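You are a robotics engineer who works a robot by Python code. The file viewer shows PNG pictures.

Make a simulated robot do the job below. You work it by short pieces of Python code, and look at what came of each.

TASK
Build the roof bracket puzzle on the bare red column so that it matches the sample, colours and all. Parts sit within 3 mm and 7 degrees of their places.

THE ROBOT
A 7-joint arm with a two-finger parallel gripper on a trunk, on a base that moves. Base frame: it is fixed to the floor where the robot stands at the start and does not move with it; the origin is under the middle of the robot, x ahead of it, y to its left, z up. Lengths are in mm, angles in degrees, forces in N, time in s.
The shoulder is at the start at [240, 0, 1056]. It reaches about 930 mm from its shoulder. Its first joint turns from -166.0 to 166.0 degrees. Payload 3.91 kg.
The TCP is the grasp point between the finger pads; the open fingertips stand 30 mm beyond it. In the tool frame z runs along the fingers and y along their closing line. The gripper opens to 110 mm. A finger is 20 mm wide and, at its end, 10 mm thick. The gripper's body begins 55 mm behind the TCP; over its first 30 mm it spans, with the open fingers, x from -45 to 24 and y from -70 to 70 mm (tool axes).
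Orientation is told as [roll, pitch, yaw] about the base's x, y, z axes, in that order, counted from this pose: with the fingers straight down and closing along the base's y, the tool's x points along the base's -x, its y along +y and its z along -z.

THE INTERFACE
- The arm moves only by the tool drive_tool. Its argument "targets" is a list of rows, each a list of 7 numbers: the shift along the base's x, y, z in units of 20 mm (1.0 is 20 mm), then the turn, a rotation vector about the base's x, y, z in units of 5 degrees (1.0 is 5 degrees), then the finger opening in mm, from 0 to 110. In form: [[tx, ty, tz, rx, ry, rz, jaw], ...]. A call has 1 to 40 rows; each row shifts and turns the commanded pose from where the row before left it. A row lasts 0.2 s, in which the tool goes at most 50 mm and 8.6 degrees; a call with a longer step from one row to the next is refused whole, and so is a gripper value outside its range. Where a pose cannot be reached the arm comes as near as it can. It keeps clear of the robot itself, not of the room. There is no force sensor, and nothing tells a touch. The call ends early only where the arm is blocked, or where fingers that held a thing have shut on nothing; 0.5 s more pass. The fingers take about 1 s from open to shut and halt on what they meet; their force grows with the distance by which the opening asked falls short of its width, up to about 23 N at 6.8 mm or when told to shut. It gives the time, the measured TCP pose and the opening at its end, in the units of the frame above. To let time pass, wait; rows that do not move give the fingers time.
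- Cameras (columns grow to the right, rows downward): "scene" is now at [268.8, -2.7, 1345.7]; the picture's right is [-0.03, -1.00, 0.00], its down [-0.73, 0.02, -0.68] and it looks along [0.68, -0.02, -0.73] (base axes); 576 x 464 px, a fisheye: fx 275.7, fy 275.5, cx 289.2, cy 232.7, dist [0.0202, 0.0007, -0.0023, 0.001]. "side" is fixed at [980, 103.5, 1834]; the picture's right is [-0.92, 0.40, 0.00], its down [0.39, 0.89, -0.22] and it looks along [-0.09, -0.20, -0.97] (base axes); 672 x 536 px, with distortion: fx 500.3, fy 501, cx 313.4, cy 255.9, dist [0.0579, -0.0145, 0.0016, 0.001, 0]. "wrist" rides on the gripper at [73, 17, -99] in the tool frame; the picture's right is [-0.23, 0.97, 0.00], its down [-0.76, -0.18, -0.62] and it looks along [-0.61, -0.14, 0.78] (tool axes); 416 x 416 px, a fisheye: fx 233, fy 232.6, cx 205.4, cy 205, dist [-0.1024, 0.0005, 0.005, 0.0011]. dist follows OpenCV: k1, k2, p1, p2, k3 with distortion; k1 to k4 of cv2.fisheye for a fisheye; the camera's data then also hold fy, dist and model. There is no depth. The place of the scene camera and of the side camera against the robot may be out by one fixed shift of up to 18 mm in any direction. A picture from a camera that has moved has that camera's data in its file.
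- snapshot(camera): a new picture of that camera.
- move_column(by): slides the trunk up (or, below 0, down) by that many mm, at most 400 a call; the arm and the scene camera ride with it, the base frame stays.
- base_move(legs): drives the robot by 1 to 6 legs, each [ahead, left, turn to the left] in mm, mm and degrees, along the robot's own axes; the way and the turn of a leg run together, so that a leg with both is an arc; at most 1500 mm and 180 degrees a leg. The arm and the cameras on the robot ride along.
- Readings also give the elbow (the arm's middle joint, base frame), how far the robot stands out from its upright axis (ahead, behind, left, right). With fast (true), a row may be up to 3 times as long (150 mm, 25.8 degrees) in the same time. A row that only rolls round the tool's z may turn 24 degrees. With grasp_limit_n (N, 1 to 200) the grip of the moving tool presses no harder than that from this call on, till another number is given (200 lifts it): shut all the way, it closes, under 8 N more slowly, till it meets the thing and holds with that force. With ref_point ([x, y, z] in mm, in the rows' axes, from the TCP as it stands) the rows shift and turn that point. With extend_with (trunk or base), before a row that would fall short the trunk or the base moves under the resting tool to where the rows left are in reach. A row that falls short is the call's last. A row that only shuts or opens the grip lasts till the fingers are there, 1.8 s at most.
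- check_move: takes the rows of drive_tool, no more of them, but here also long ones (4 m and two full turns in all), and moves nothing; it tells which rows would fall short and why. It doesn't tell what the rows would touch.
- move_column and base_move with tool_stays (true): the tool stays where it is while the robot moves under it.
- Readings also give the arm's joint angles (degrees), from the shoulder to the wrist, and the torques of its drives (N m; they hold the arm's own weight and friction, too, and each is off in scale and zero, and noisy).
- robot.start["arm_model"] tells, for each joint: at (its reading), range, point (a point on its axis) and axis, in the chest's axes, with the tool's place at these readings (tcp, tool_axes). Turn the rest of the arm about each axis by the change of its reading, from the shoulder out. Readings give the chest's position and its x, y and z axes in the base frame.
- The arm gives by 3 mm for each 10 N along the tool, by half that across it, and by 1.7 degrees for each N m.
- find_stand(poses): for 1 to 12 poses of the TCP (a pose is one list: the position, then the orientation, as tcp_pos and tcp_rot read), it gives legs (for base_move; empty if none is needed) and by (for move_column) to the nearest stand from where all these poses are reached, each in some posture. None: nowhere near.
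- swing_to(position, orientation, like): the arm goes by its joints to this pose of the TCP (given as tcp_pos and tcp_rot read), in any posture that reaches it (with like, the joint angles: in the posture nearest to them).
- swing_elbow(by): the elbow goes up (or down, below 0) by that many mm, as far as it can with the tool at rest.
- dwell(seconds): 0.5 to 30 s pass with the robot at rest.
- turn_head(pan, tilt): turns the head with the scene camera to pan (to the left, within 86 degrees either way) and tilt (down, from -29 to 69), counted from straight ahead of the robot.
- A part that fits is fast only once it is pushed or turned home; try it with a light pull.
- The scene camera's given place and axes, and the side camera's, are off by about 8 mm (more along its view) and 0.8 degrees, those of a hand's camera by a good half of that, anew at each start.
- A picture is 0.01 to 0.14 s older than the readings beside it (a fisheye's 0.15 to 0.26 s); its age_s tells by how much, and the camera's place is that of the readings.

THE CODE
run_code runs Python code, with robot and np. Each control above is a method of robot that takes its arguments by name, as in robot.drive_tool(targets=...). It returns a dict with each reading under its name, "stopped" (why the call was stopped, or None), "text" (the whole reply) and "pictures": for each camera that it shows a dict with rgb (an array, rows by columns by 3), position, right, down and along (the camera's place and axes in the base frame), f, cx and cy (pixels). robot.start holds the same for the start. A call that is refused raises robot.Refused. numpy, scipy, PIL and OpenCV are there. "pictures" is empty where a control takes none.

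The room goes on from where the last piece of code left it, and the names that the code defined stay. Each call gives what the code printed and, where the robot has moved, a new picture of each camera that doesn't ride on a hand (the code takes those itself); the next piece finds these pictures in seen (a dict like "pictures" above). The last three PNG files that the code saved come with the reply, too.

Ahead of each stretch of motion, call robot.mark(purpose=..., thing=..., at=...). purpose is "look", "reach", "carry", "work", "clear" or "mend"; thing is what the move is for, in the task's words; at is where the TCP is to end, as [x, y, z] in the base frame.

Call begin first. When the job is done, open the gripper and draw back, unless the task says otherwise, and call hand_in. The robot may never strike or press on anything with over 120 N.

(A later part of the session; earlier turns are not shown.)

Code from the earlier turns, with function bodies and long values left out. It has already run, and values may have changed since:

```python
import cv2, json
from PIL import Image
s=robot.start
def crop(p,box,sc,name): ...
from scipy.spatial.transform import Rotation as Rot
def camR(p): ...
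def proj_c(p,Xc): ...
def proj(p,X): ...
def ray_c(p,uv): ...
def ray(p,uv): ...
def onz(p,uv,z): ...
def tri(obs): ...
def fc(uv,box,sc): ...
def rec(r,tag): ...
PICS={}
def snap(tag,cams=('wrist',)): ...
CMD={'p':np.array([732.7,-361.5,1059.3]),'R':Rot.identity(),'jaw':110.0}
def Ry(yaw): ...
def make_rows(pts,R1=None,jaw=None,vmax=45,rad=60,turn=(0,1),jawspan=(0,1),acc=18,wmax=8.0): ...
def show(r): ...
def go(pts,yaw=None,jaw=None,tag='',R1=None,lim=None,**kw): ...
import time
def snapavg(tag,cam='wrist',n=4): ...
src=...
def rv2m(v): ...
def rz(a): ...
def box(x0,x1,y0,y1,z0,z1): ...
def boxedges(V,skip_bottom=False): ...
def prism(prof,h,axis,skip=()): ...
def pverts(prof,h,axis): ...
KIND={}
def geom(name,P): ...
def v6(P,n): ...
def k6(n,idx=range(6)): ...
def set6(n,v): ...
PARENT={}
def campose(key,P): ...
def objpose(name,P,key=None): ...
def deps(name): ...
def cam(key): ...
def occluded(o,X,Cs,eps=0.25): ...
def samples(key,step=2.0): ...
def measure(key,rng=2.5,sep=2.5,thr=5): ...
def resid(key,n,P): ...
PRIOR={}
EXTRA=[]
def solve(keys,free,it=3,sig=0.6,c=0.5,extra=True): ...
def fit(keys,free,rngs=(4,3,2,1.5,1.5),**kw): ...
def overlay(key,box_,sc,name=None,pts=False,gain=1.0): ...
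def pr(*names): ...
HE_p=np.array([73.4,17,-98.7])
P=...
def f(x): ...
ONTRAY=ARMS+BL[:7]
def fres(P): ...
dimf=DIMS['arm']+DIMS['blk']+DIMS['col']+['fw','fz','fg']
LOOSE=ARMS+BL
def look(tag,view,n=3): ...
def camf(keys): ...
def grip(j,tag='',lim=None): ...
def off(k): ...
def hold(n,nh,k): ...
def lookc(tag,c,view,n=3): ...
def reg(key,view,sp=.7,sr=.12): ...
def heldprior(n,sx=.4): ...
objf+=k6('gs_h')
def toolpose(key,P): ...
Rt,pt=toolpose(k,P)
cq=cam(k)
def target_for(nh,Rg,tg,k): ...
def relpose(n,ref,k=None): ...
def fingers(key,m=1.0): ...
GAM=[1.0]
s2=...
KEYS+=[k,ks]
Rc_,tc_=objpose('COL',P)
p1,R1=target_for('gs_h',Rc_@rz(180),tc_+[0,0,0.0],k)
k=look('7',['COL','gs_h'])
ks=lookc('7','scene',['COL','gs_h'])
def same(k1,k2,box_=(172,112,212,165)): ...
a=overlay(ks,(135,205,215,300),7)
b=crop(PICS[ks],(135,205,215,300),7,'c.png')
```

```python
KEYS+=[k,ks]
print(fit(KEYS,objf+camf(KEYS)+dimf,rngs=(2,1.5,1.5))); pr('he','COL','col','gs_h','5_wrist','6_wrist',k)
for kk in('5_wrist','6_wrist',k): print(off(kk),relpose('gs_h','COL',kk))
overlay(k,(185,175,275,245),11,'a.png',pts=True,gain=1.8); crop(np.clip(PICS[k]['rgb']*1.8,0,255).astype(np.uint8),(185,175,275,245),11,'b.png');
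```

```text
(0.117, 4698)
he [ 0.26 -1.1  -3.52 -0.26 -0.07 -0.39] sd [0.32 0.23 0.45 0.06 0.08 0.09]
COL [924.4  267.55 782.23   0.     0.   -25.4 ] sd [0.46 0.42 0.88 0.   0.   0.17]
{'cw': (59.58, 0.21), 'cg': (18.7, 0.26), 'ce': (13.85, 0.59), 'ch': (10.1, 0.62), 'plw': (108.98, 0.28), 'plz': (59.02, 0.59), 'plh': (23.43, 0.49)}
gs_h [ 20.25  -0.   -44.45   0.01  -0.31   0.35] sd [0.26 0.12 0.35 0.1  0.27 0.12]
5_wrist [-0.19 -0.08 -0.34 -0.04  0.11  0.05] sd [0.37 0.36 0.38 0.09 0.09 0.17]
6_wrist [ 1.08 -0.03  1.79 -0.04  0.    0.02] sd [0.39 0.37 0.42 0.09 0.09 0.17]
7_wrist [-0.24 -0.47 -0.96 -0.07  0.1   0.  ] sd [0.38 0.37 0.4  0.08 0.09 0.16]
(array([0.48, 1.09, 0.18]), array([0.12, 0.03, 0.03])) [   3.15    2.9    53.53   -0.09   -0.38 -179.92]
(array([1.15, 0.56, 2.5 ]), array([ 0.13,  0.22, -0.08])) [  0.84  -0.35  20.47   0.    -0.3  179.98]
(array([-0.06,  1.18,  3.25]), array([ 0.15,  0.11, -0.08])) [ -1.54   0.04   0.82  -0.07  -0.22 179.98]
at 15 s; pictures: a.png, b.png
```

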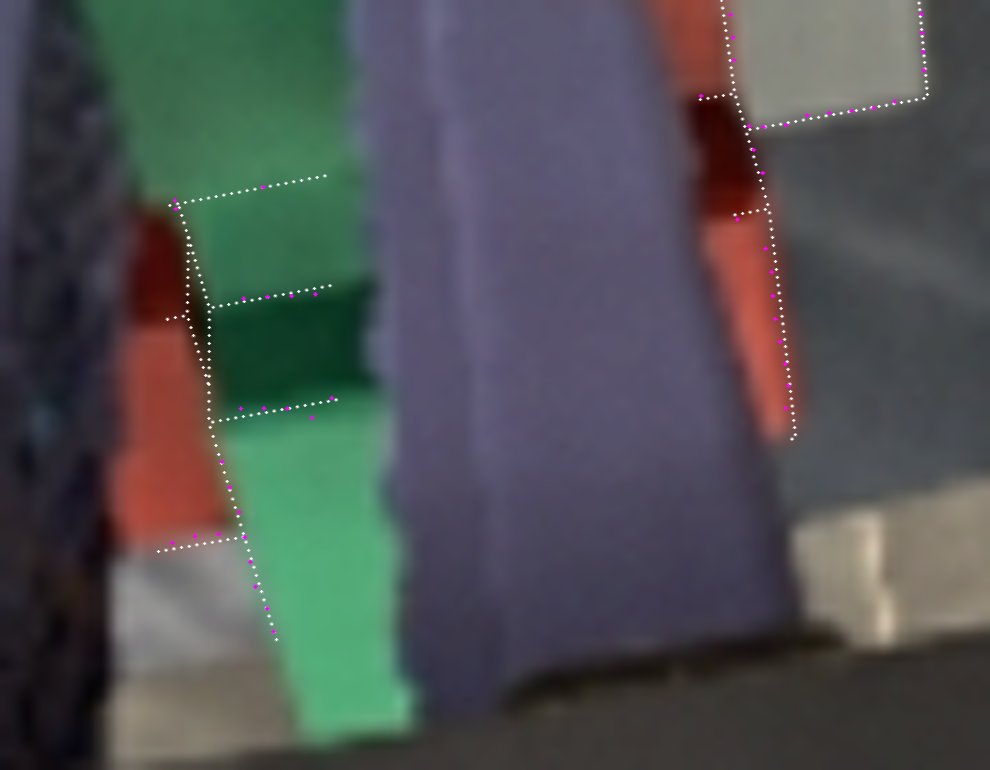

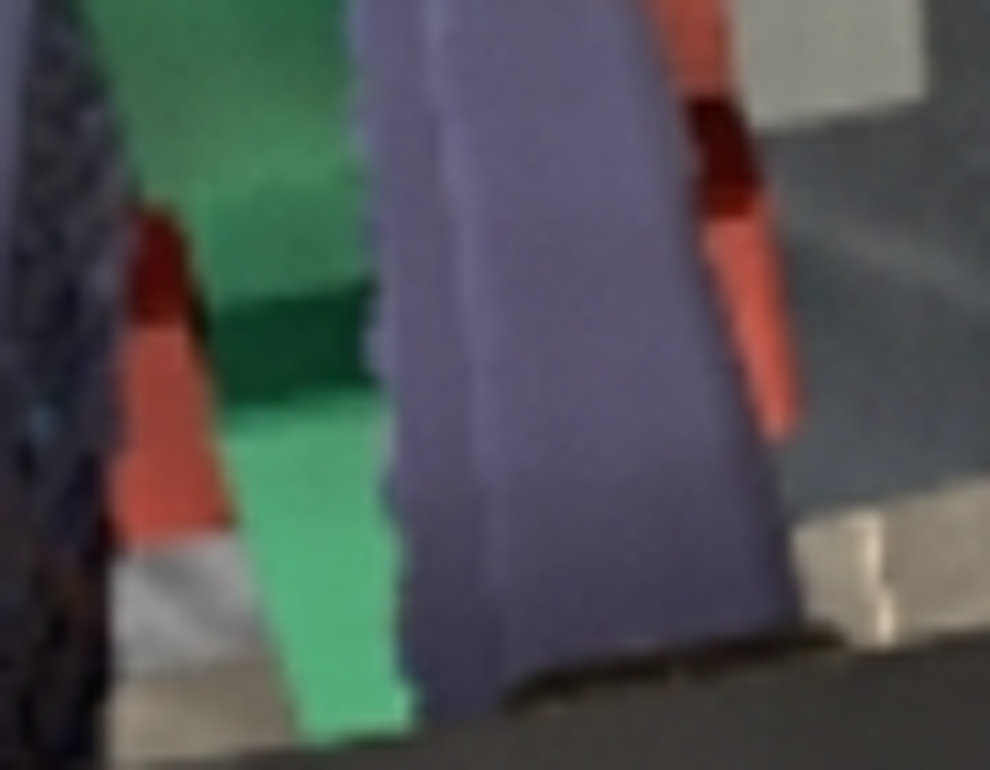

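```python
Rc_,tc_=objpose('COL',P)
p1=CMD['p']+Rc_@[1.4,0,2.3]
robot.mark(purpose='carry',thing='short green arm',at=list(p1))
go([p1],tag='gs_adj')
k=look('8',['COL','gs_h']); ks=lookc('8','scene',['COL','gs_h'])
print('slip',same('6_wrist',k,(182,123,205,148)))
print(fit([k,ks],k6(k)+k6(ks),rngs=(3,2,1.5),extra=False)); print(off(k),'rel',relpose('gs_h','COL',k))
overlay(k,(120,55,320,245),5,'a.png',pts=True);
```

```text
t 15.6 tcp [943.0, 259.1, 828.2] [-0.2, 0.1, 154.3] grip 15.1 | cmd [942.51 257.65 826.57] [  0.02   0.25 154.31] d [0.49 1.45 1.63] stop None
   q [-76.2, 95.9, 99.2, 89.7, 84.1, 80.9, 13.2] tq [1.04, 16.89, -7.71, -0.8, -0.13, -0.25, -0.1] chest [368.0, -38.2, 1055.0] elbow [586.9, 303.1, 1085.5]
8_wrist read-cmd [-0.3   1.03  1.15]
slip (0.994, array([0.11, 0.1 ], dtype=float32))
(0.126, 425)
(array([-0.96,  1.75,  1.  ]), array([ 0.16,  0.17, -0.05])) rel [  -1.24    0.15    0.89   -0.05   -0.28 -179.99]
at 16 s; pictures: scene, side, a.png
```

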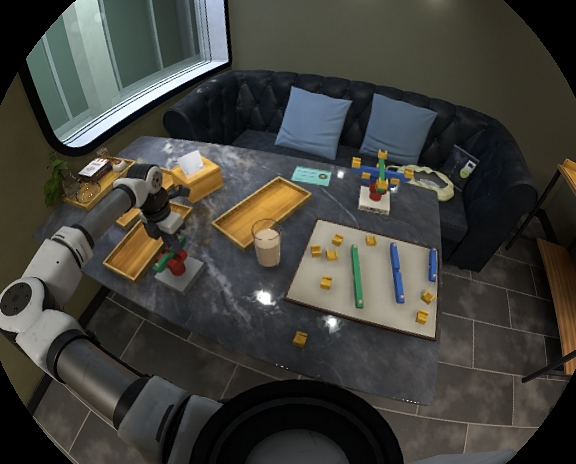

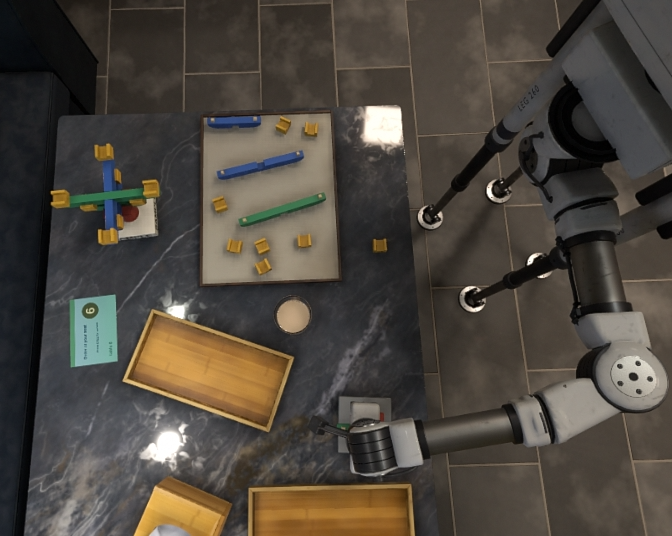

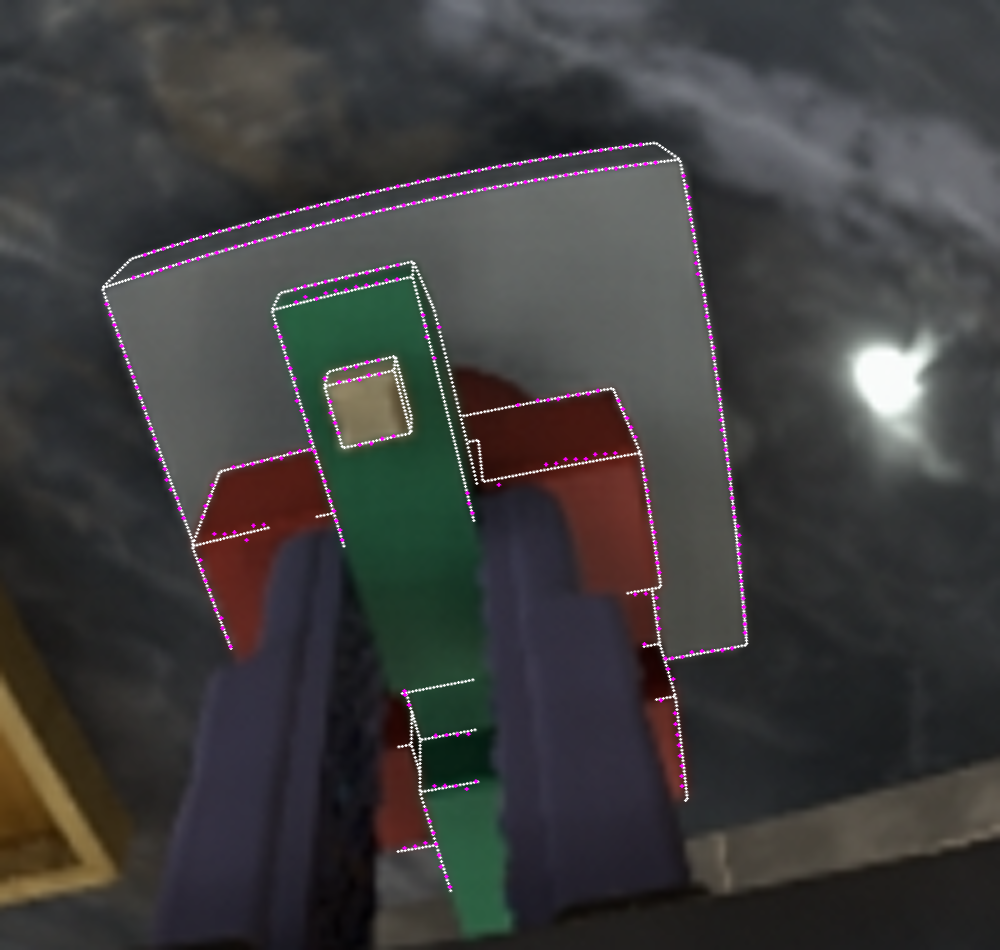

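```python
p1=CMD['p']+Rc_@[0,0.3,1.3]
go([p1],tag='gs_adj2')
k=look('9',['COL','gs_h']); ks=lookc('9','scene',['COL','gs_h'])
print(fit([k,ks],k6(k)+k6(ks),rngs=(3,2,1.5),extra=False)); print(off(k),'rel',relpose('gs_h','COL',k))
AM=s['arm_model']
def fk(d):
    T=np.eye(4)
    for q,q0,pt_,ax in zip(d['joint angles'],AM['at'],AM['point'],AM['axis']):
        R=rv2m(np.array(ax)/np.linalg.norm(ax)*(q-q0)); M=np.eye(4); M[:3,:3]=R; M[:3,3]=pt_-R@pt_; T=T@M
    Rc=np.array(d['chest axes']).T
    return Rc@(T@[*AM['tcp'],1])[:3]+d['chest position']
for kk in ['%d_wrist'%i for i in range(2,10)]:
    p=PICS[kk]; c=p['cmd']['p']; print(kk,'vis',off(kk)[0],'read',p['last']['tcp_pos']-c,'cam',p['position']-p['Rt']@HE_p-c,'fk',fk(p['last'])-c,p['last']['chest position'],p['last']['chest axes'],p['last']['robot x, y, heading'])
```

```text
t 16.0 tcp [943.2, 258.8, 828.3] [-0.2, 0.1, 154.3] grip 15.1 | cmd [942.64 257.92 827.87] [  0.02   0.25 154.31] d [0.56 0.88 0.43] stop None
   q [-76.2, 95.9, 99.2, 89.7, 84.1, 80.9, 13.2] tq [0.05, 17.4, -8.44, -1.07, -0.25, 0.09, -0.02] chest [368.1, -38.2, 1055.0] elbow [586.9, 303.1, 1085.5]
9_wrist read-cmd [-0.21  0.46 -0.06]
(0.131, 414)
(array([-0.39,  0.9 , -0.2 ]), array([ 0.18,  0.12, -0.12])) rel [ -0.33  -0.03   0.97  -0.08  -0.24 179.94]
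2_wrist vis [-0.77  0.55 -0.04] read [-0.4  1.   0.2] cam [ 0.03  0.75 -0.14] fk [1.03 1.69 0.98] [369.4, -38.0, 1056.3] [[1.0, 0.0017, 0.0], [-0.0017, 1.0, 0.0001], [0.0, -0.0001, 1.0]] [223.7, -39.9, 0.0]
3_wrist vis [-0.4  -0.84 -0.97] read [ 0.09 -0.86 -0.6 ] cam [-0.86 -1.36 -1.09] fk [0.98 0.81 0.42] [369.4, -38.0, 1056.3] [[1.0, 0.0017, 0.0], [-0.0017, 1.0, 0.0], [0.0, 0.0, 1.0]] [223.7, -39.9, 0.0]
4_wrist vis [-0.05 -0.88  0.1 ] read [ 0.56 -1.53  1.14] cam [-0.28 -0.4  -1.04] fk [1.23 0.77 0.94] [369.4, -38.0, 1056.3] [[1.0, 0.0017, 0.0], [-0.0017, 1.0, 0.0], [0.0, 0.0, 1.0]] [223.7, -39.9, 0.0]
5_wrist vis [0.48 1.09 0.18] read [1.82 0.94 1.3 ] cam [-0.48  1.4  -0.25] fk [1.35 2.76 0.82] [369.5, -38.0, 1055.7] [[1.0, 0.0017, 0.0], [-0.0017, 1.0, 0.0], [0.0, 0.0, 1.0]] [223.7, -39.9, 0.0]
6_wrist vis [1.15 0.56 2.5 ] read [1.22 0.99 0.55] cam [-1.07  0.2   0.88] fk [1.79 1.62 1.09] [369.4, -38.0, 1055.7] [[1.0, 0.0017, 0.0], [-0.0017, 1.0, 0.0], [0.0, 0.0, 1.0]] [223.7, -39.9, 0.0]
7_wrist vis [-0.06  1.18  3.25] read [0.06 1.95 4.53] cam [0.3  1.34 3.9 ] fk [0.9  2.93 4.42] [368.8, -38.2, 1056.0] [[1.0, 0.0018, 0.0008], [-0.0018, 1.0, 0.0003], [-0.0008, -0.0003, 1.0]] [223.7, -39.9, 0.0]
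8_wrist vis [-0.96  1.75  1.  ] read [0.49 1.45 1.63] cam [-1.08  0.61  0.66] fk [-0.46  2.6   1.46] [368.0, -38.2, 1055.0] [[1.0, 0.0018, 0.0002], [-0.0018, 1.0, 0.0], [-0.0002, 0.0, 1.0]] [223.7, -39.9, 0.0]
9_wrist vis [-0.39  0.9  -0.2 ] read [0.56 0.88 0.43] cam [-0.99  0.03 -0.55] fk [-0.48  2.27  0.1 ] [368.1, -38.2, 1055.0] [[1.0, 0.0017, 0.0001], [-0.0017, 1.0, 0.0], [-0.0001, 0.0, 1.0]] [223.7, -39.9, 0.0]
at 16 s; pictures: scene, side
```

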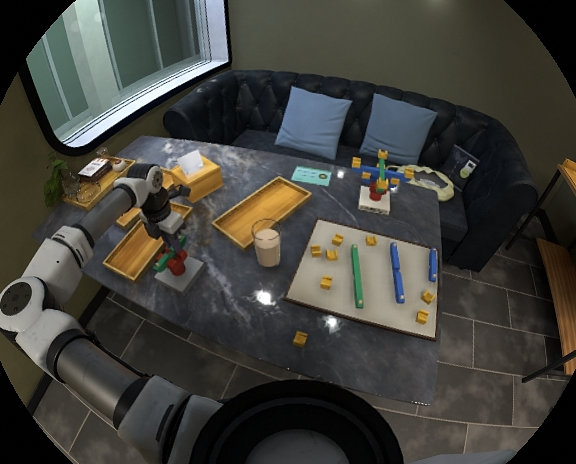

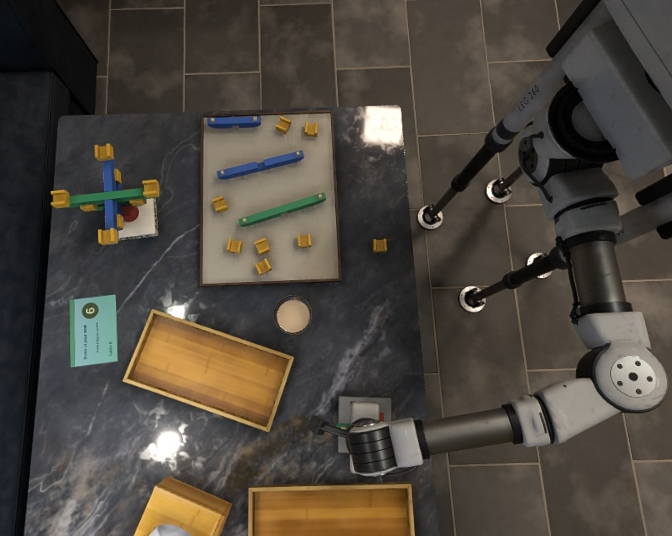

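```python
robot.mark(purpose='clear',thing='short green arm',at=list(CMD['p']))
grip(36,'gs_rel')
def placed(n,kind,par,v):
    KIND[n]=kind; PARENT[n]=par; set6(n,v)
    for i,sg in enumerate([1.5,1,1,.3,.5,1.5]): PRIOR[n+'.%d'%i]=(v[i],sg)
placed('gs_p','arm','COL',[0,0,0,0,0,0])
k=look('10',['COL','gs_p']); ks=lookc('10','scene',['COL','gs_p'])
print('shift',same('9_wrist',k,(182,123,205,148)),'plate',same('9_wrist',k,(230,75,270,150)))
print(fit([k,ks],k6(k)+k6(ks)+k6('gs_p'),rngs=(3,2,1.5),extra=False)); print(off(k)); pr('gs_p')
overlay(k,(120,55,320,245),5,'a.png',pts=True); crop(np.clip(PICS[k]['rgb']*1.6,0,255).astype(np.uint8),(160,105,260,245),8,'b.png');
```

```text
t 17.0 tcp [943.2, 258.7, 828.2] [-0.1, 0.0, 154.1] grip 35.9 | cmd [942.64 257.92 827.87] [  0.02   0.25 154.31] d [0.56 0.78 0.33] stop None
   q [-76.2, 95.9, 99.2, 89.7, 84.1, 80.9, 13.3] tq [0.33, 17.7, -8.05, -1.22, -0.09, -0.01, 0.01] chest [368.2, -38.2, 1055.1] elbow [586.9, 303.1, 1085.5]
10_wrist read-cmd [-0.19  0.43 -0.14]
shift (0.983, array([-0.21,  0.19], dtype=float32)) plate (0.997, array([-0.16,  0.08], dtype=float32))
(0.128, 442)
(array([-0.36,  0.77, -0.43]), array([ 0.17,  0.19, -0.15]))
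gs_p [-0.4  -0.15  0.67 -0.04  0.2  -0.01] sd [0.28 0.18 0.38 0.25 0.29 0.17]
at 17 s; pictures: scene, side, a.png, b.png
```

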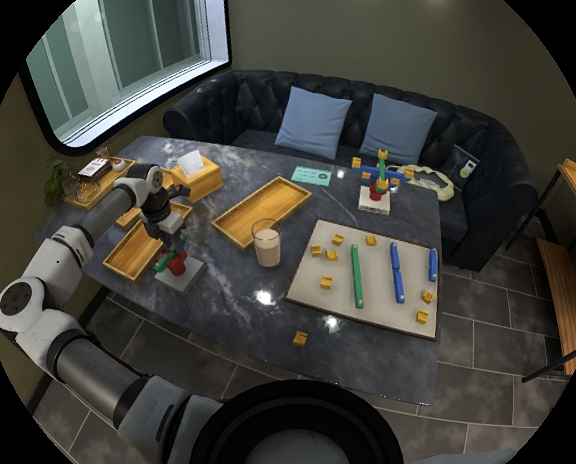

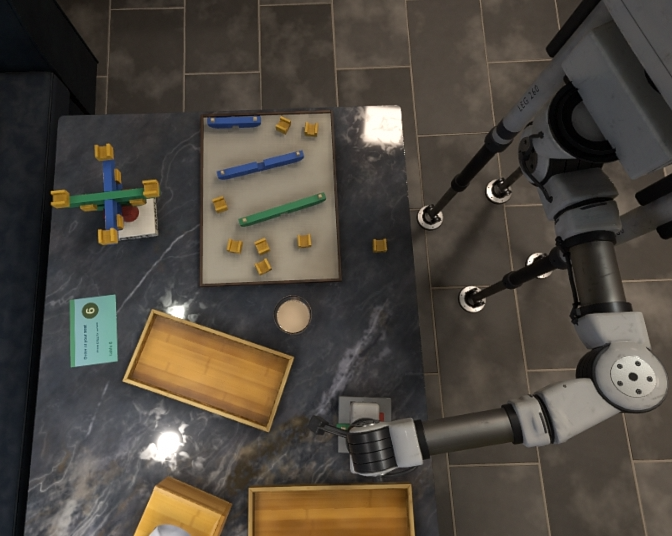

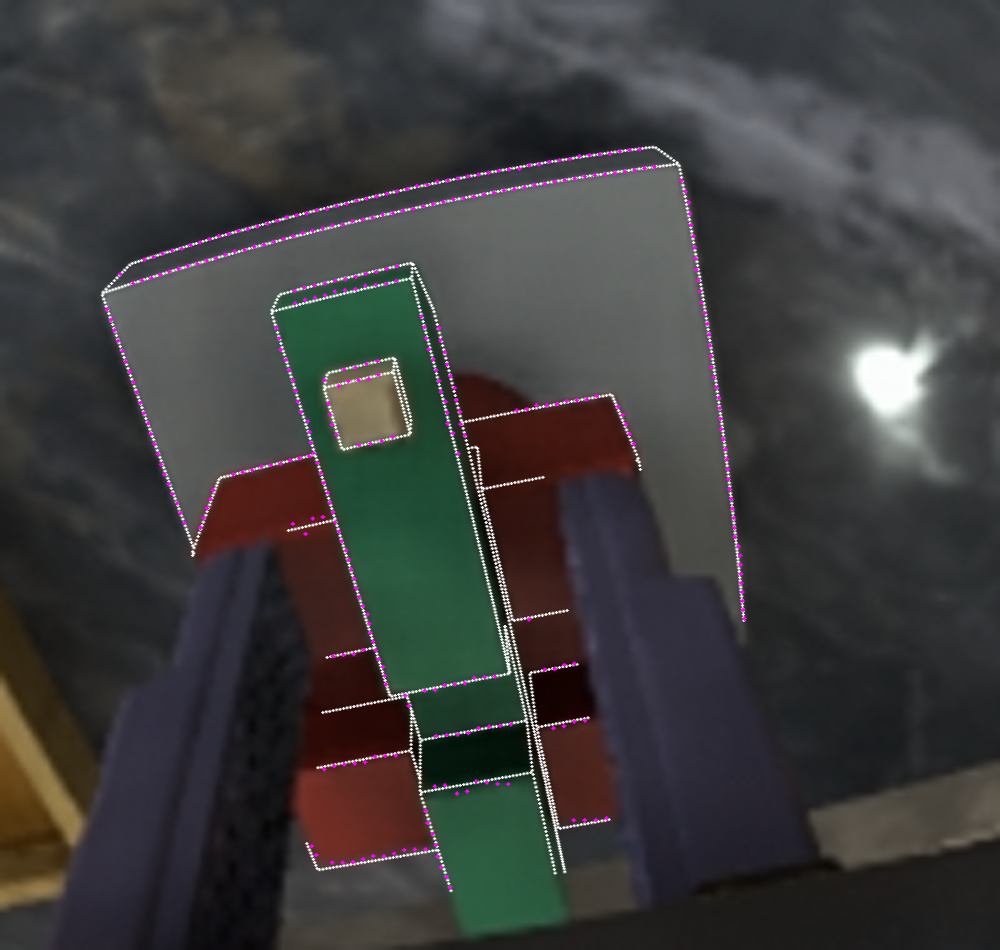

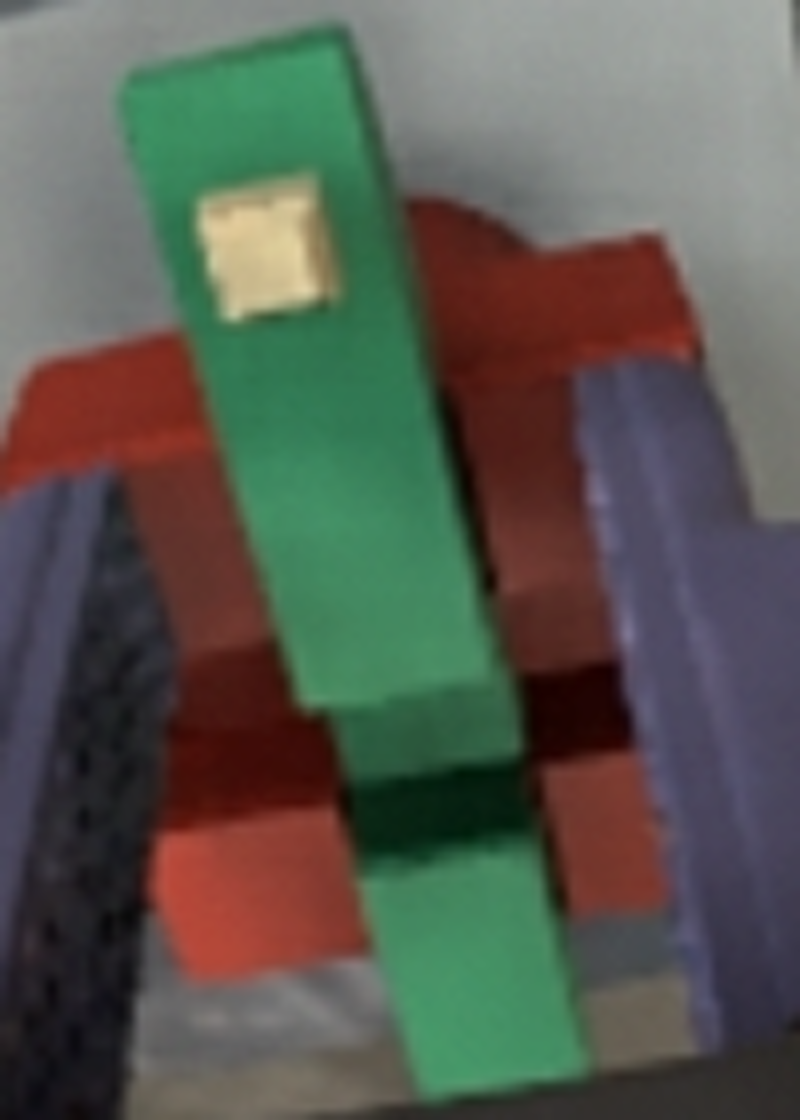

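```python
KEYS+=[k,ks]; objf+=k6('gs_p'); PRIOR['gs_p.2']=(0,.05); PRIOR['gs_p.3']=(0,.05); PRIOR['gs_p.4']=(0,.05)
ZT=925
def travel(p1,yaw=None,jaw=None,tag='',R1=None,zt=ZT,rad=(90,110),turn=(.08,.95),jawspan=(.1,.8)):
    p0=CMD['p']; pts=[[p0[0],p0[1],zt],[p1[0],p1[1],zt],p1]
    if yaw is not None: R1=Ry(yaw)
    kw=dict(rad=list(rad),turn=turn,jawspan=jawspan,vmax=48)
    rows,_,_,_,X=make_rows(pts,R1,jaw,**kw)
    near=np.hypot(X[:,0]-968,X[:,1]+5)<150
    c=robot.check_move(targets=rows)['text']; print(len(rows),c,'min z near glass',X[near,2].min() if near.any() else None)
    assert c.startswith('every row')
    return go(pts,R1=R1,jaw=jaw,tag=tag,**kw)
yw=P['bs.5']+180; g=objpose('bs',P)[1]+rz(yw)@[22,0,45.2]
robot.mark(purpose='reach',thing='short blue arm',at=list(g))
travel(g+[0,0,32],yw,36,'bs_hover')
k=look('11',LOOSE); KEYS.append(k)
print(fit([k],k6(k),rngs=(4,3,2),extra=False)); print(off(k))
print(fit(KEYS,objf+camf(KEYS)+dimf,rngs=(2,1.5))); pr('he','COL','col','gs_p','bs','arm',k); print(off(k))
overlay(k,(60,0,400,260),4,'a.png');
```

```text
21 every row is in reach min z near glass 925.0
t 21.6 tcp [899.1, -473.5, 784.5] [0.0, -0.2, 158.6] grip 35.9 | cmd [ 898.61 -472.6   784.  ] [  0.     0.   158.45] d [ 0.49 -0.9   0.5 ] stop None
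   q [9.4, 94.7, 106.3, 74.9, 80.9, 75.7, -61.0] tq [-0.08, 19.98, -7.47, -1.41, -0.04, 0.08, -0.11] chest [368.3, -38.3, 1054.7] elbow [818.9, -130.3, 1073.6]
11_wrist read-cmd [-0.71 -0.74 -0.3 ]
(0.124, 450)
(array([-0.54,  0.38,  0.75]), array([ 0.16, -0.12, -0.38]))
(0.118, 5578)
he [ 0.1  -1.01 -3.66 -0.24 -0.   -0.35] sd [0.28 0.21 0.43 0.05 0.07 0.09]
COL [924.56 267.41 782.63   0.     0.   -25.45] sd [0.38 0.36 0.59 0.   0.   0.15]
{'cw': (59.59, 0.17), 'cg': (18.76, 0.2), 'ce': (13.62, 0.34), 'ch': (10.17, 0.42), 'plw': (108.91, 0.23), 'plz': (59.19, 0.4), 'plh': (23.46, 0.43)}
gs_p [-0.59 -0.07  0.   -0.    0.   -0.04] sd [0.23 0.17 0.05 0.05 0.05 0.17]
bs [ 919.07 -481.02  706.56    0.      0.    -21.59] sd [0.4  0.36 0.5  0.   0.   0.12]
{'Ls': (125.2, 0.23), 'Ll': (204.74, 0.28), 'aw': (15.92, 0.04), 'ah': (23.69, 0.08), 'nw': (16.93, 0.13), 'ps': (49.73, 0.11), 'pl': (89.83, 0.17), 'pw': (7.76, 0.08), 'ph': (4.97, 0.17), 'cx': (10.79, 0.47), 'cz': (16.46, 0.39)}
11_wrist [ 0.27  0.75  0.91  0.07 -0.11 -0.44] sd [0.48 0.41 0.34 0.07 0.09 0.11]
(array([-0.45,  0.02,  0.61]), array([ 0.16,  0.02, -0.35]))
at 22 s; pictures: scene, side, a.png
```

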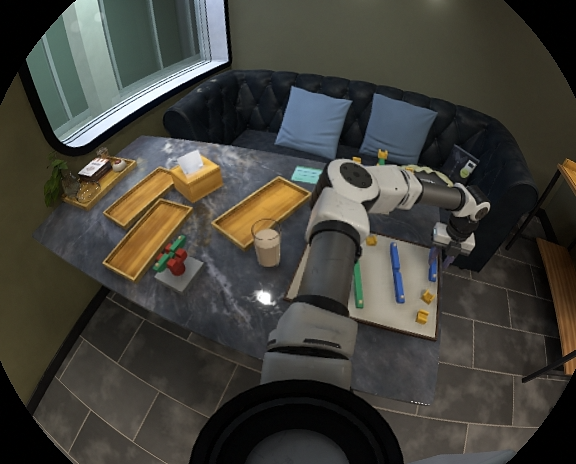

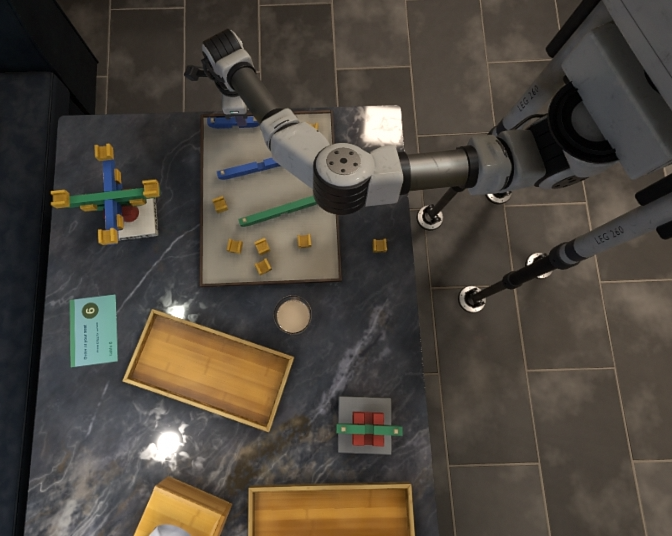

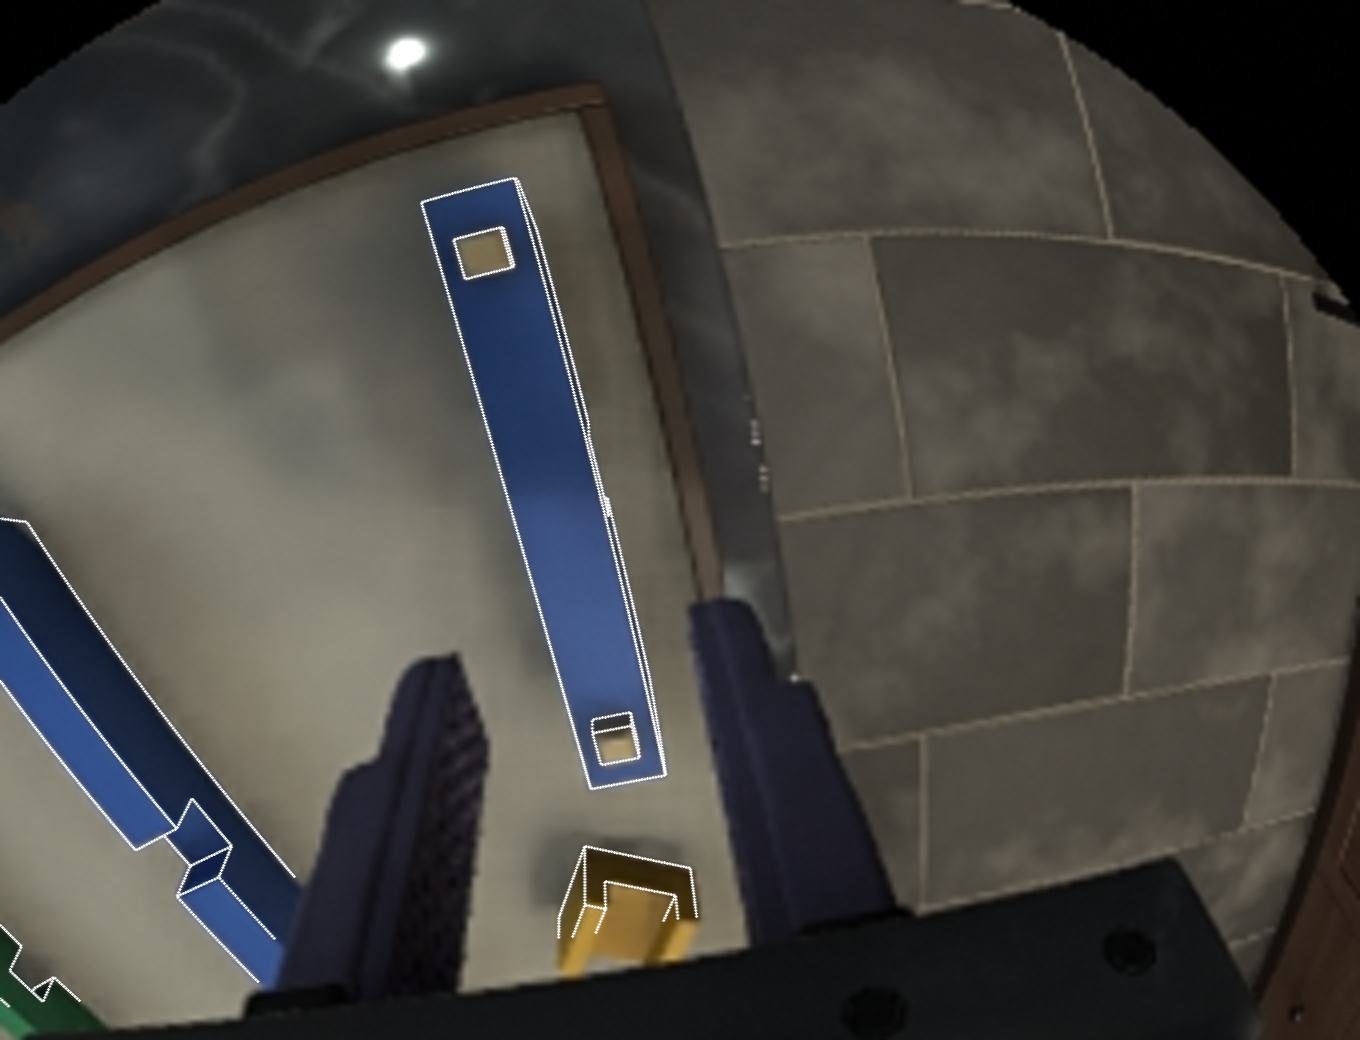

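```python
def pick(n,yw,ox,oz,k,jaw):
    R,t=objpose(n,P); g=t+rz(yw)@[ox,0,oz]
    go([g-off(k)[0]],yw,jaw,n+'_down'); r=grip(0,n+'_grip')
    LOOSE.remove(n); n2=n+'_2'; KIND[n2]=KIND[n]; set6(n2,v6(P,n))
    for i in(0,1,5): PRIOR[n2+'.%d'%i]=(P[n2+'.%d'%i],1.5)
    kk=look(n+'g',LOOSE+[n2])
    PRIOR[n2+'.2']=(P[n+'.2'],.05)
    print(fit([kk],k6(kk)+k6(n2,(0,1,5)),rngs=(4,3,2,1.5),extra=False)); print('moved',relpose(n2,n),off(kk))
    hold(n2,n+'_h',kk); heldprior(n+'_h'); pr(n+'_h'); return kk,r
k,r=pick('bs',P['bs.5']+180,22,45.5,k,36)
overlay(k,(60,0,400,260),3,'a.png')
assert 13<r['grip_width']<17
def plan_for(nh,Rg,tg):
    v=v6(P,nh); Rp=Rg@rz(-v[5]); return tg-Rp@v[:3],Rot.from_matrix(Rp)
Rg,tg=objpose('gs_p',P); Rg=Rg@rz(270)
p1,R1=plan_for('bs_h',Rg,tg)
robot.mark(purpose='carry',thing='short blue arm',at=list(p1))
travel(p1+[0,-.8,28],R1=R1,tag='bs_carry')
BUILT=['COL','gs_p']
k=look('12',BUILT+['bs_h']); ks=lookc('12','scene',BUILT+['bs_h'])
print(fit([k,ks],k6(k)+k6(ks)+k6('bs_h'),rngs=(4,3,2,1.5),extra=False)); print(off(k),'rel',relpose('bs_h','gs_p',k)); pr('bs_h')
overlay(k,(100,30,320,245),5,'b.png',pts=True);
```

```text
t 22.5 tcp [899.1, -473.7, 752.5] [0.0, -0.2, 158.7] grip 35.9 | cmd [ 899.06 -472.95  751.45] [  0.     0.   158.41] d [ 0.04 -0.75  1.05] stop None
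   q [10.1, 92.0, 108.1, 73.3, 82.6, 73.4, -60.6] tq [0.19, 19.93, -7.39, -1.7, 0.1, -0.04, -0.14] chest [368.2, -38.2, 1054.7] elbow [818.5, -136.6, 1056.8]
t 23.3 tcp [899.1, -473.8, 752.7] [0.1, -0.2, 158.6] grip 15.0 | cmd [ 899.06 -472.95  751.45] [  0.     0.   158.41] d [ 0.04 -0.85  1.25] stop None
   q [10.1, 92.0, 108.1, 73.4, 82.6, 73.4, -60.6] tq [0.32, 19.47, -7.34, -1.52, -0.02, 0.04, -0.03] chest [368.2, -38.2, 1054.7] elbow [818.5, -136.6, 1056.8]
bsg_wrist read-cmd [-0.52 -0.99  0.63]
(0.074, 344)
moved [-0.1   0.33  0.    0.    0.   -0.41] (array([ 0.45, -0.02,  0.02]), array([0.15, 0.06, 0.09]))
bs_h [-21.14   0.09 -44.87   0.     0.    -0.5 ] sd [0 0 0 0 0 0]
22 every row is in reach min z near glass 925.0
t 28.2 tcp [915.1, 247.7, 855.3] [-0.3, -0.1, -115.0] grip 15.0 | cmd [914.99 247.68 855.51] [  -0.   -0. -115.] d [ 0.11  0.02 -0.21] stop None
   q [-79.9, 102.1, 100.1, 96.7, 79.1, 79.0, -79.6] tq [0.1, 16.42, -8.28, -1.73, 0.02, 0.04, -0.02] chest [368.2, -38.2, 1055.0] elbow [564.7, 303.8, 1122.7]
12_wrist read-cmd [-0.17 -0.34 -0.35]
(0.196, 523)
(array([-0.26,  0.31, -0.97]), array([-0.17,  0.45, -0.06])) rel [ -0.28  -1.    27.05  -0.35  -0.58 -89.69]
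bs_h [-20.97   0.08 -44.73  -0.01  -0.24  -0.13] sd [0.13 0.08 0.28 0.1  0.32 0.1 ]
at 28 s; pictures: scene, side, a.png, b.png
```

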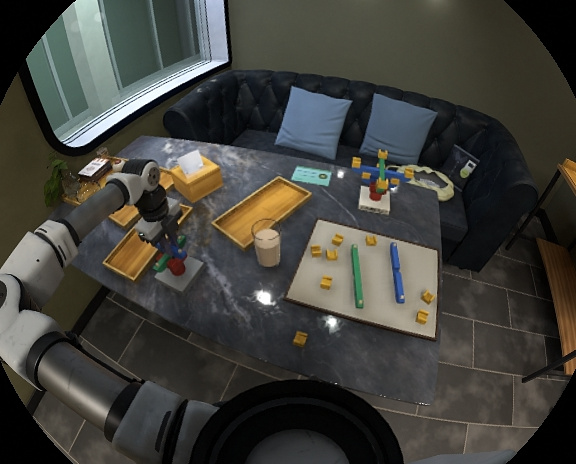

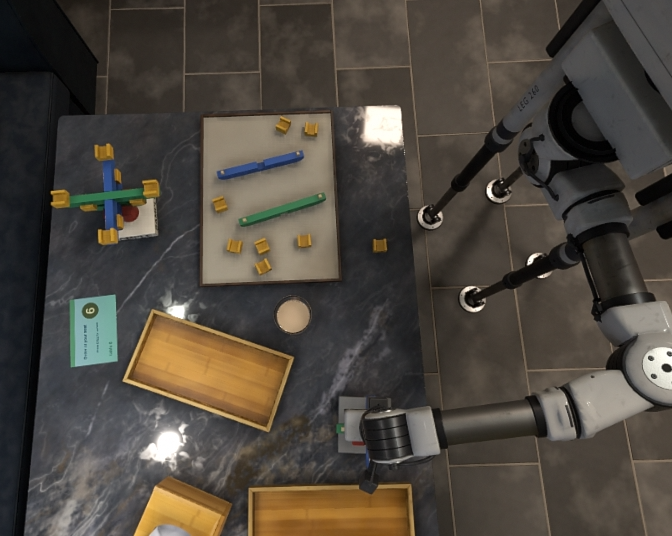

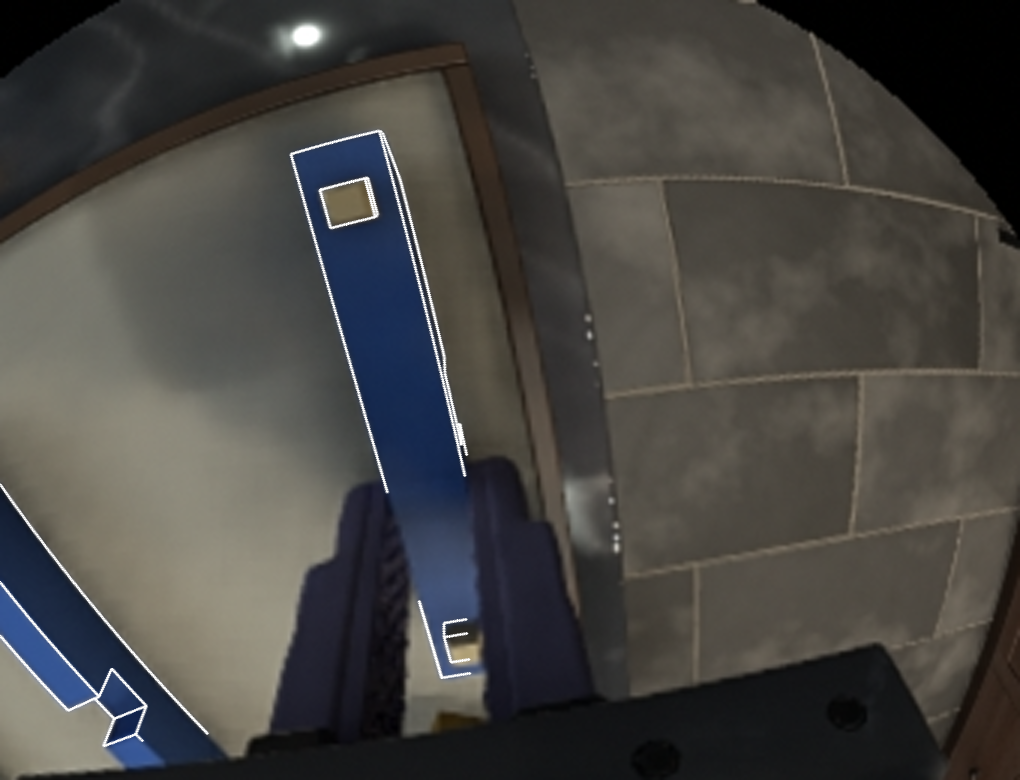

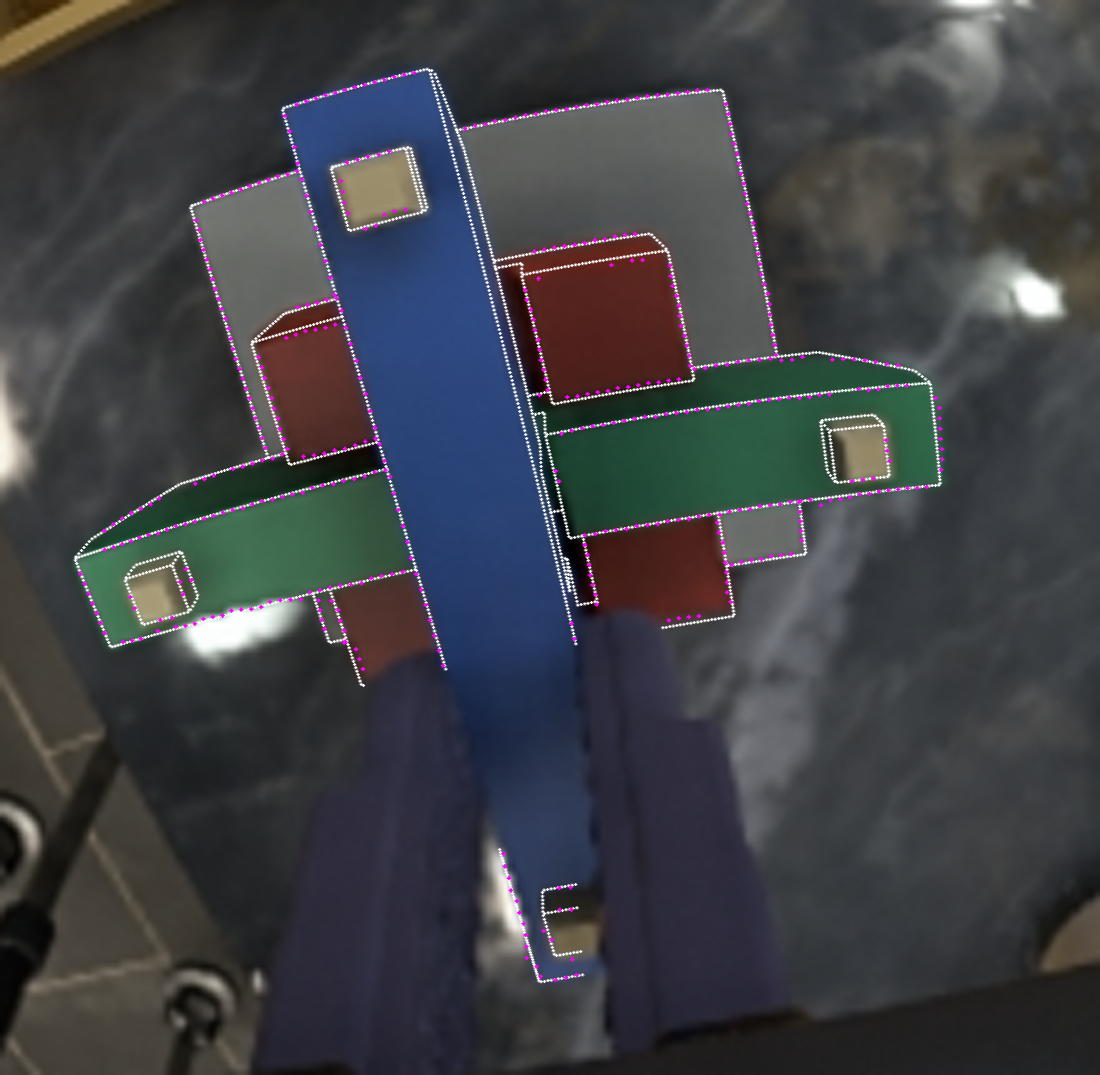

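```python
KEYS+=['bsg_wrist',k,ks]; objf+=k6('bs_h')+k6('bs_2',(0,1,2,5)); ONTRAY.append('bs_2'); EXTRA[0][1].append('bs_2.2'); del PRIOR['bs_2.2']
PRIOR.update(Ls=(125,2),Ll=(205,2))
def tie(n2,nh,kk,sg=(.15,.15,.15,.15,.3,.15)):
    def fn(Q):
        R,t=objpose(n2,Q,kk); R0,t0=objpose(nh,Q,kk); e=Rot.from_matrix(R0.T@R).as_euler('xyz',degrees=True); e[2]=(e[2]+90)%180-90
        return np.r_[R0.T@(t-t0),e]/sg
    EXTRA.append((fn,k6(n2)+k6(nh)+k6(kk)))
tie('bs_2','bs_h','bsg_wrist'); tie('gs_2','gs_h','4_wrist')
print(same('bsg_wrist',k,(164,56,188,80)))
print(fit(KEYS,objf+camf(KEYS)+dimf,rngs=(2.5,2,1.5))); pr('he','COL','col','gs_p','bs_h','arm',k); print(off(k),'rel',relpose('bs_h','gs_p',k))
overlay(k,(100,30,320,245),5,'b.png',pts=True);
```

```text
(0.966, array([ 0.1 , -0.18], dtype=float32))
(0.119, 6482)
he [ 0.57 -0.94 -3.73 -0.2  -0.09 -0.36] sd [0.24 0.18 0.33 0.04 0.06 0.08]
COL [924.58 267.63 783.11   0.     0.   -25.43] sd [0.33 0.31 0.46 0.   0.   0.14]
{'cw': (59.63, 0.14), 'cg': (18.85, 0.15), 'ce': (12.82, 0.25), 'ch': (11.24, 0.33), 'plw': (109.19, 0.19), 'plz': (59.96, 0.32), 'plh': (23.21, 0.42)}
gs_p [-0.28 -0.42  0.01  0.   -0.   -0.07] sd [0.11 0.1  0.05 0.05 0.05 0.1 ]
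bs_h [-21.04   0.03 -44.93   0.02   0.09  -0.27] sd [0.18 0.11 0.29 0.08 0.21 0.11]
{'Ls': (125.93, 0.21), 'Ll': (205.54, 0.32), 'aw': (15.94, 0.03), 'ah': (23.74, 0.07), 'nw': (17.02, 0.12), 'ps': (50.02, 0.09), 'pl': (89.99, 0.16), 'pw': (7.81, 0.07), 'ph': (4.98, 0.13), 'cx': (10.85, 0.41), 'cz': (16.81, 0.35)}
12_wrist [-0.29  0.28 -0.05 -0.09  0.04 -0.03] sd [0.32 0.36 0.35 0.08 0.07 0.14]
(array([-0.46, -0.06, -0.39]), array([ 0.02,  0.33, -0.07])) rel [ -0.55  -1.02  27.03  -0.29  -0.04 -89.84]
at 28 s; pictures: b.png
```

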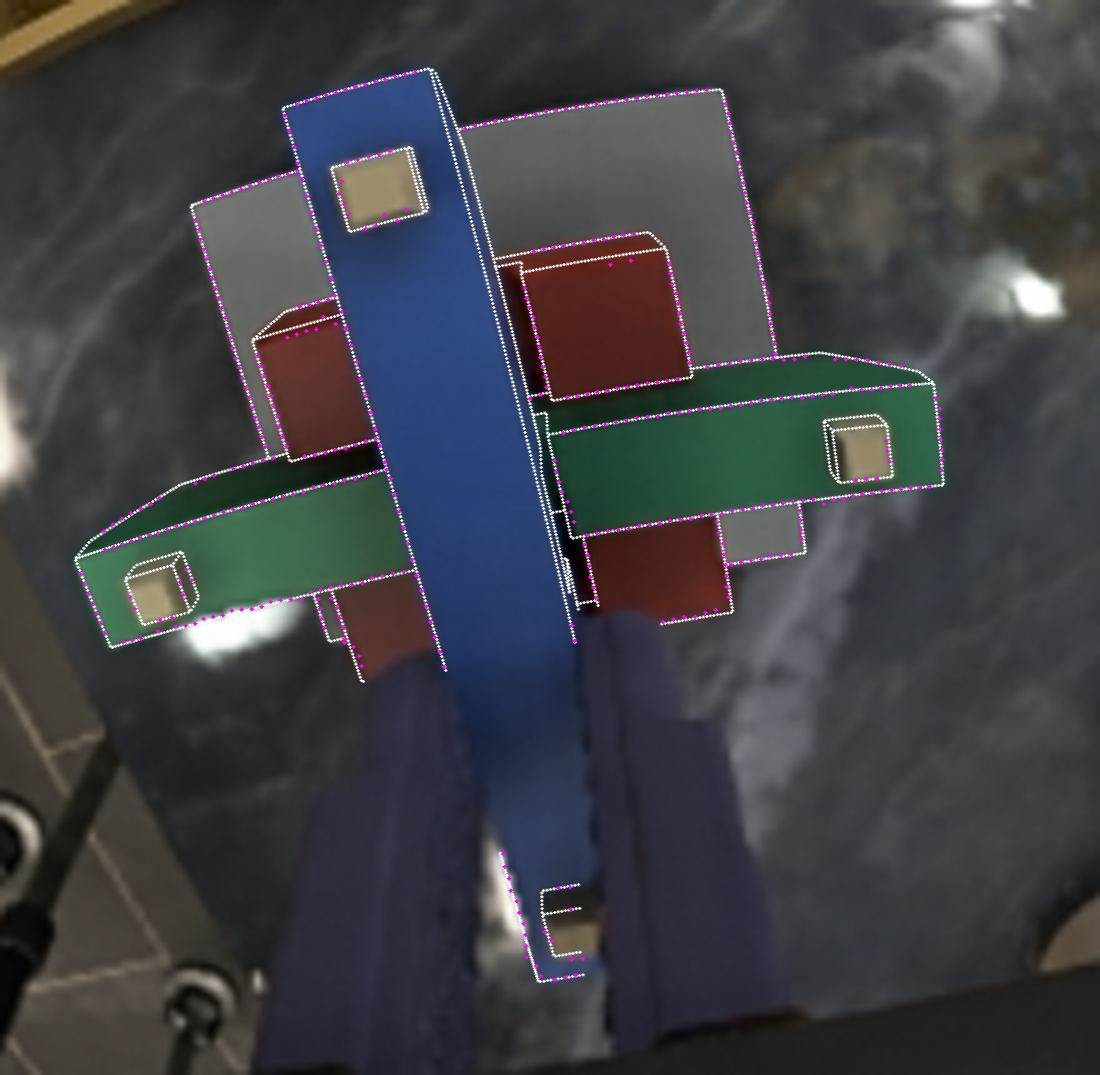

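```python
NS=[13]
def check(nh,ref,free=(),rngs=(3,2,1.5)):
    tag=str(NS[0]); NS[0]+=1
    k=look(tag,BUILT+[nh]); ks=lookc(tag,'scene',BUILT+[nh])
    q=fit([k,ks],k6(k)+k6(ks)+list(free),rngs=rngs,extra=False); print(q,off(k),'REL',relpose(nh,ref,k)); return k,ks
Rg,tg=objpose('gs_p',P); Rg=Rg@rz(270)
p1,R1=target_for('bs_h',Rg,tg,k)
go([p1+[0,0,25.5],p1+[0,0,15]],R1=R1,tag='bs_mouth',vmax=6,rad=1)
k,ks=check('bs_h','gs_p')
overlay(k,(100,30,320,245),5,'b.png',pts=True);
```

```text
t 29.3 tcp [917.1, 249.6, 844.9] [0.2, 0.2, -115.0] grip 15.0 | cmd [915.65 248.46 843.47] [   0.28    0.03 -115.16] d [1.45 1.14 1.43] stop None
   q [-79.9, 101.2, 101.0, 96.8, 80.2, 77.8, -79.6] tq [0.59, 16.74, -8.31, -1.69, 0.01, -0.03, 0.0] chest [368.2, -38.2, 1055.0] elbow [565.0, 302.4, 1119.5]
13_wrist read-cmd [-0.23  1.16  0.47]
(0.136, 552) (array([-0.34,  0.68, -0.19]), array([0.12, 0.06, 0.02])) REL [ -0.09   0.88  15.28   0.2    0.21 -89.9 ]
at 29 s; pictures: scene, side, b.png
```

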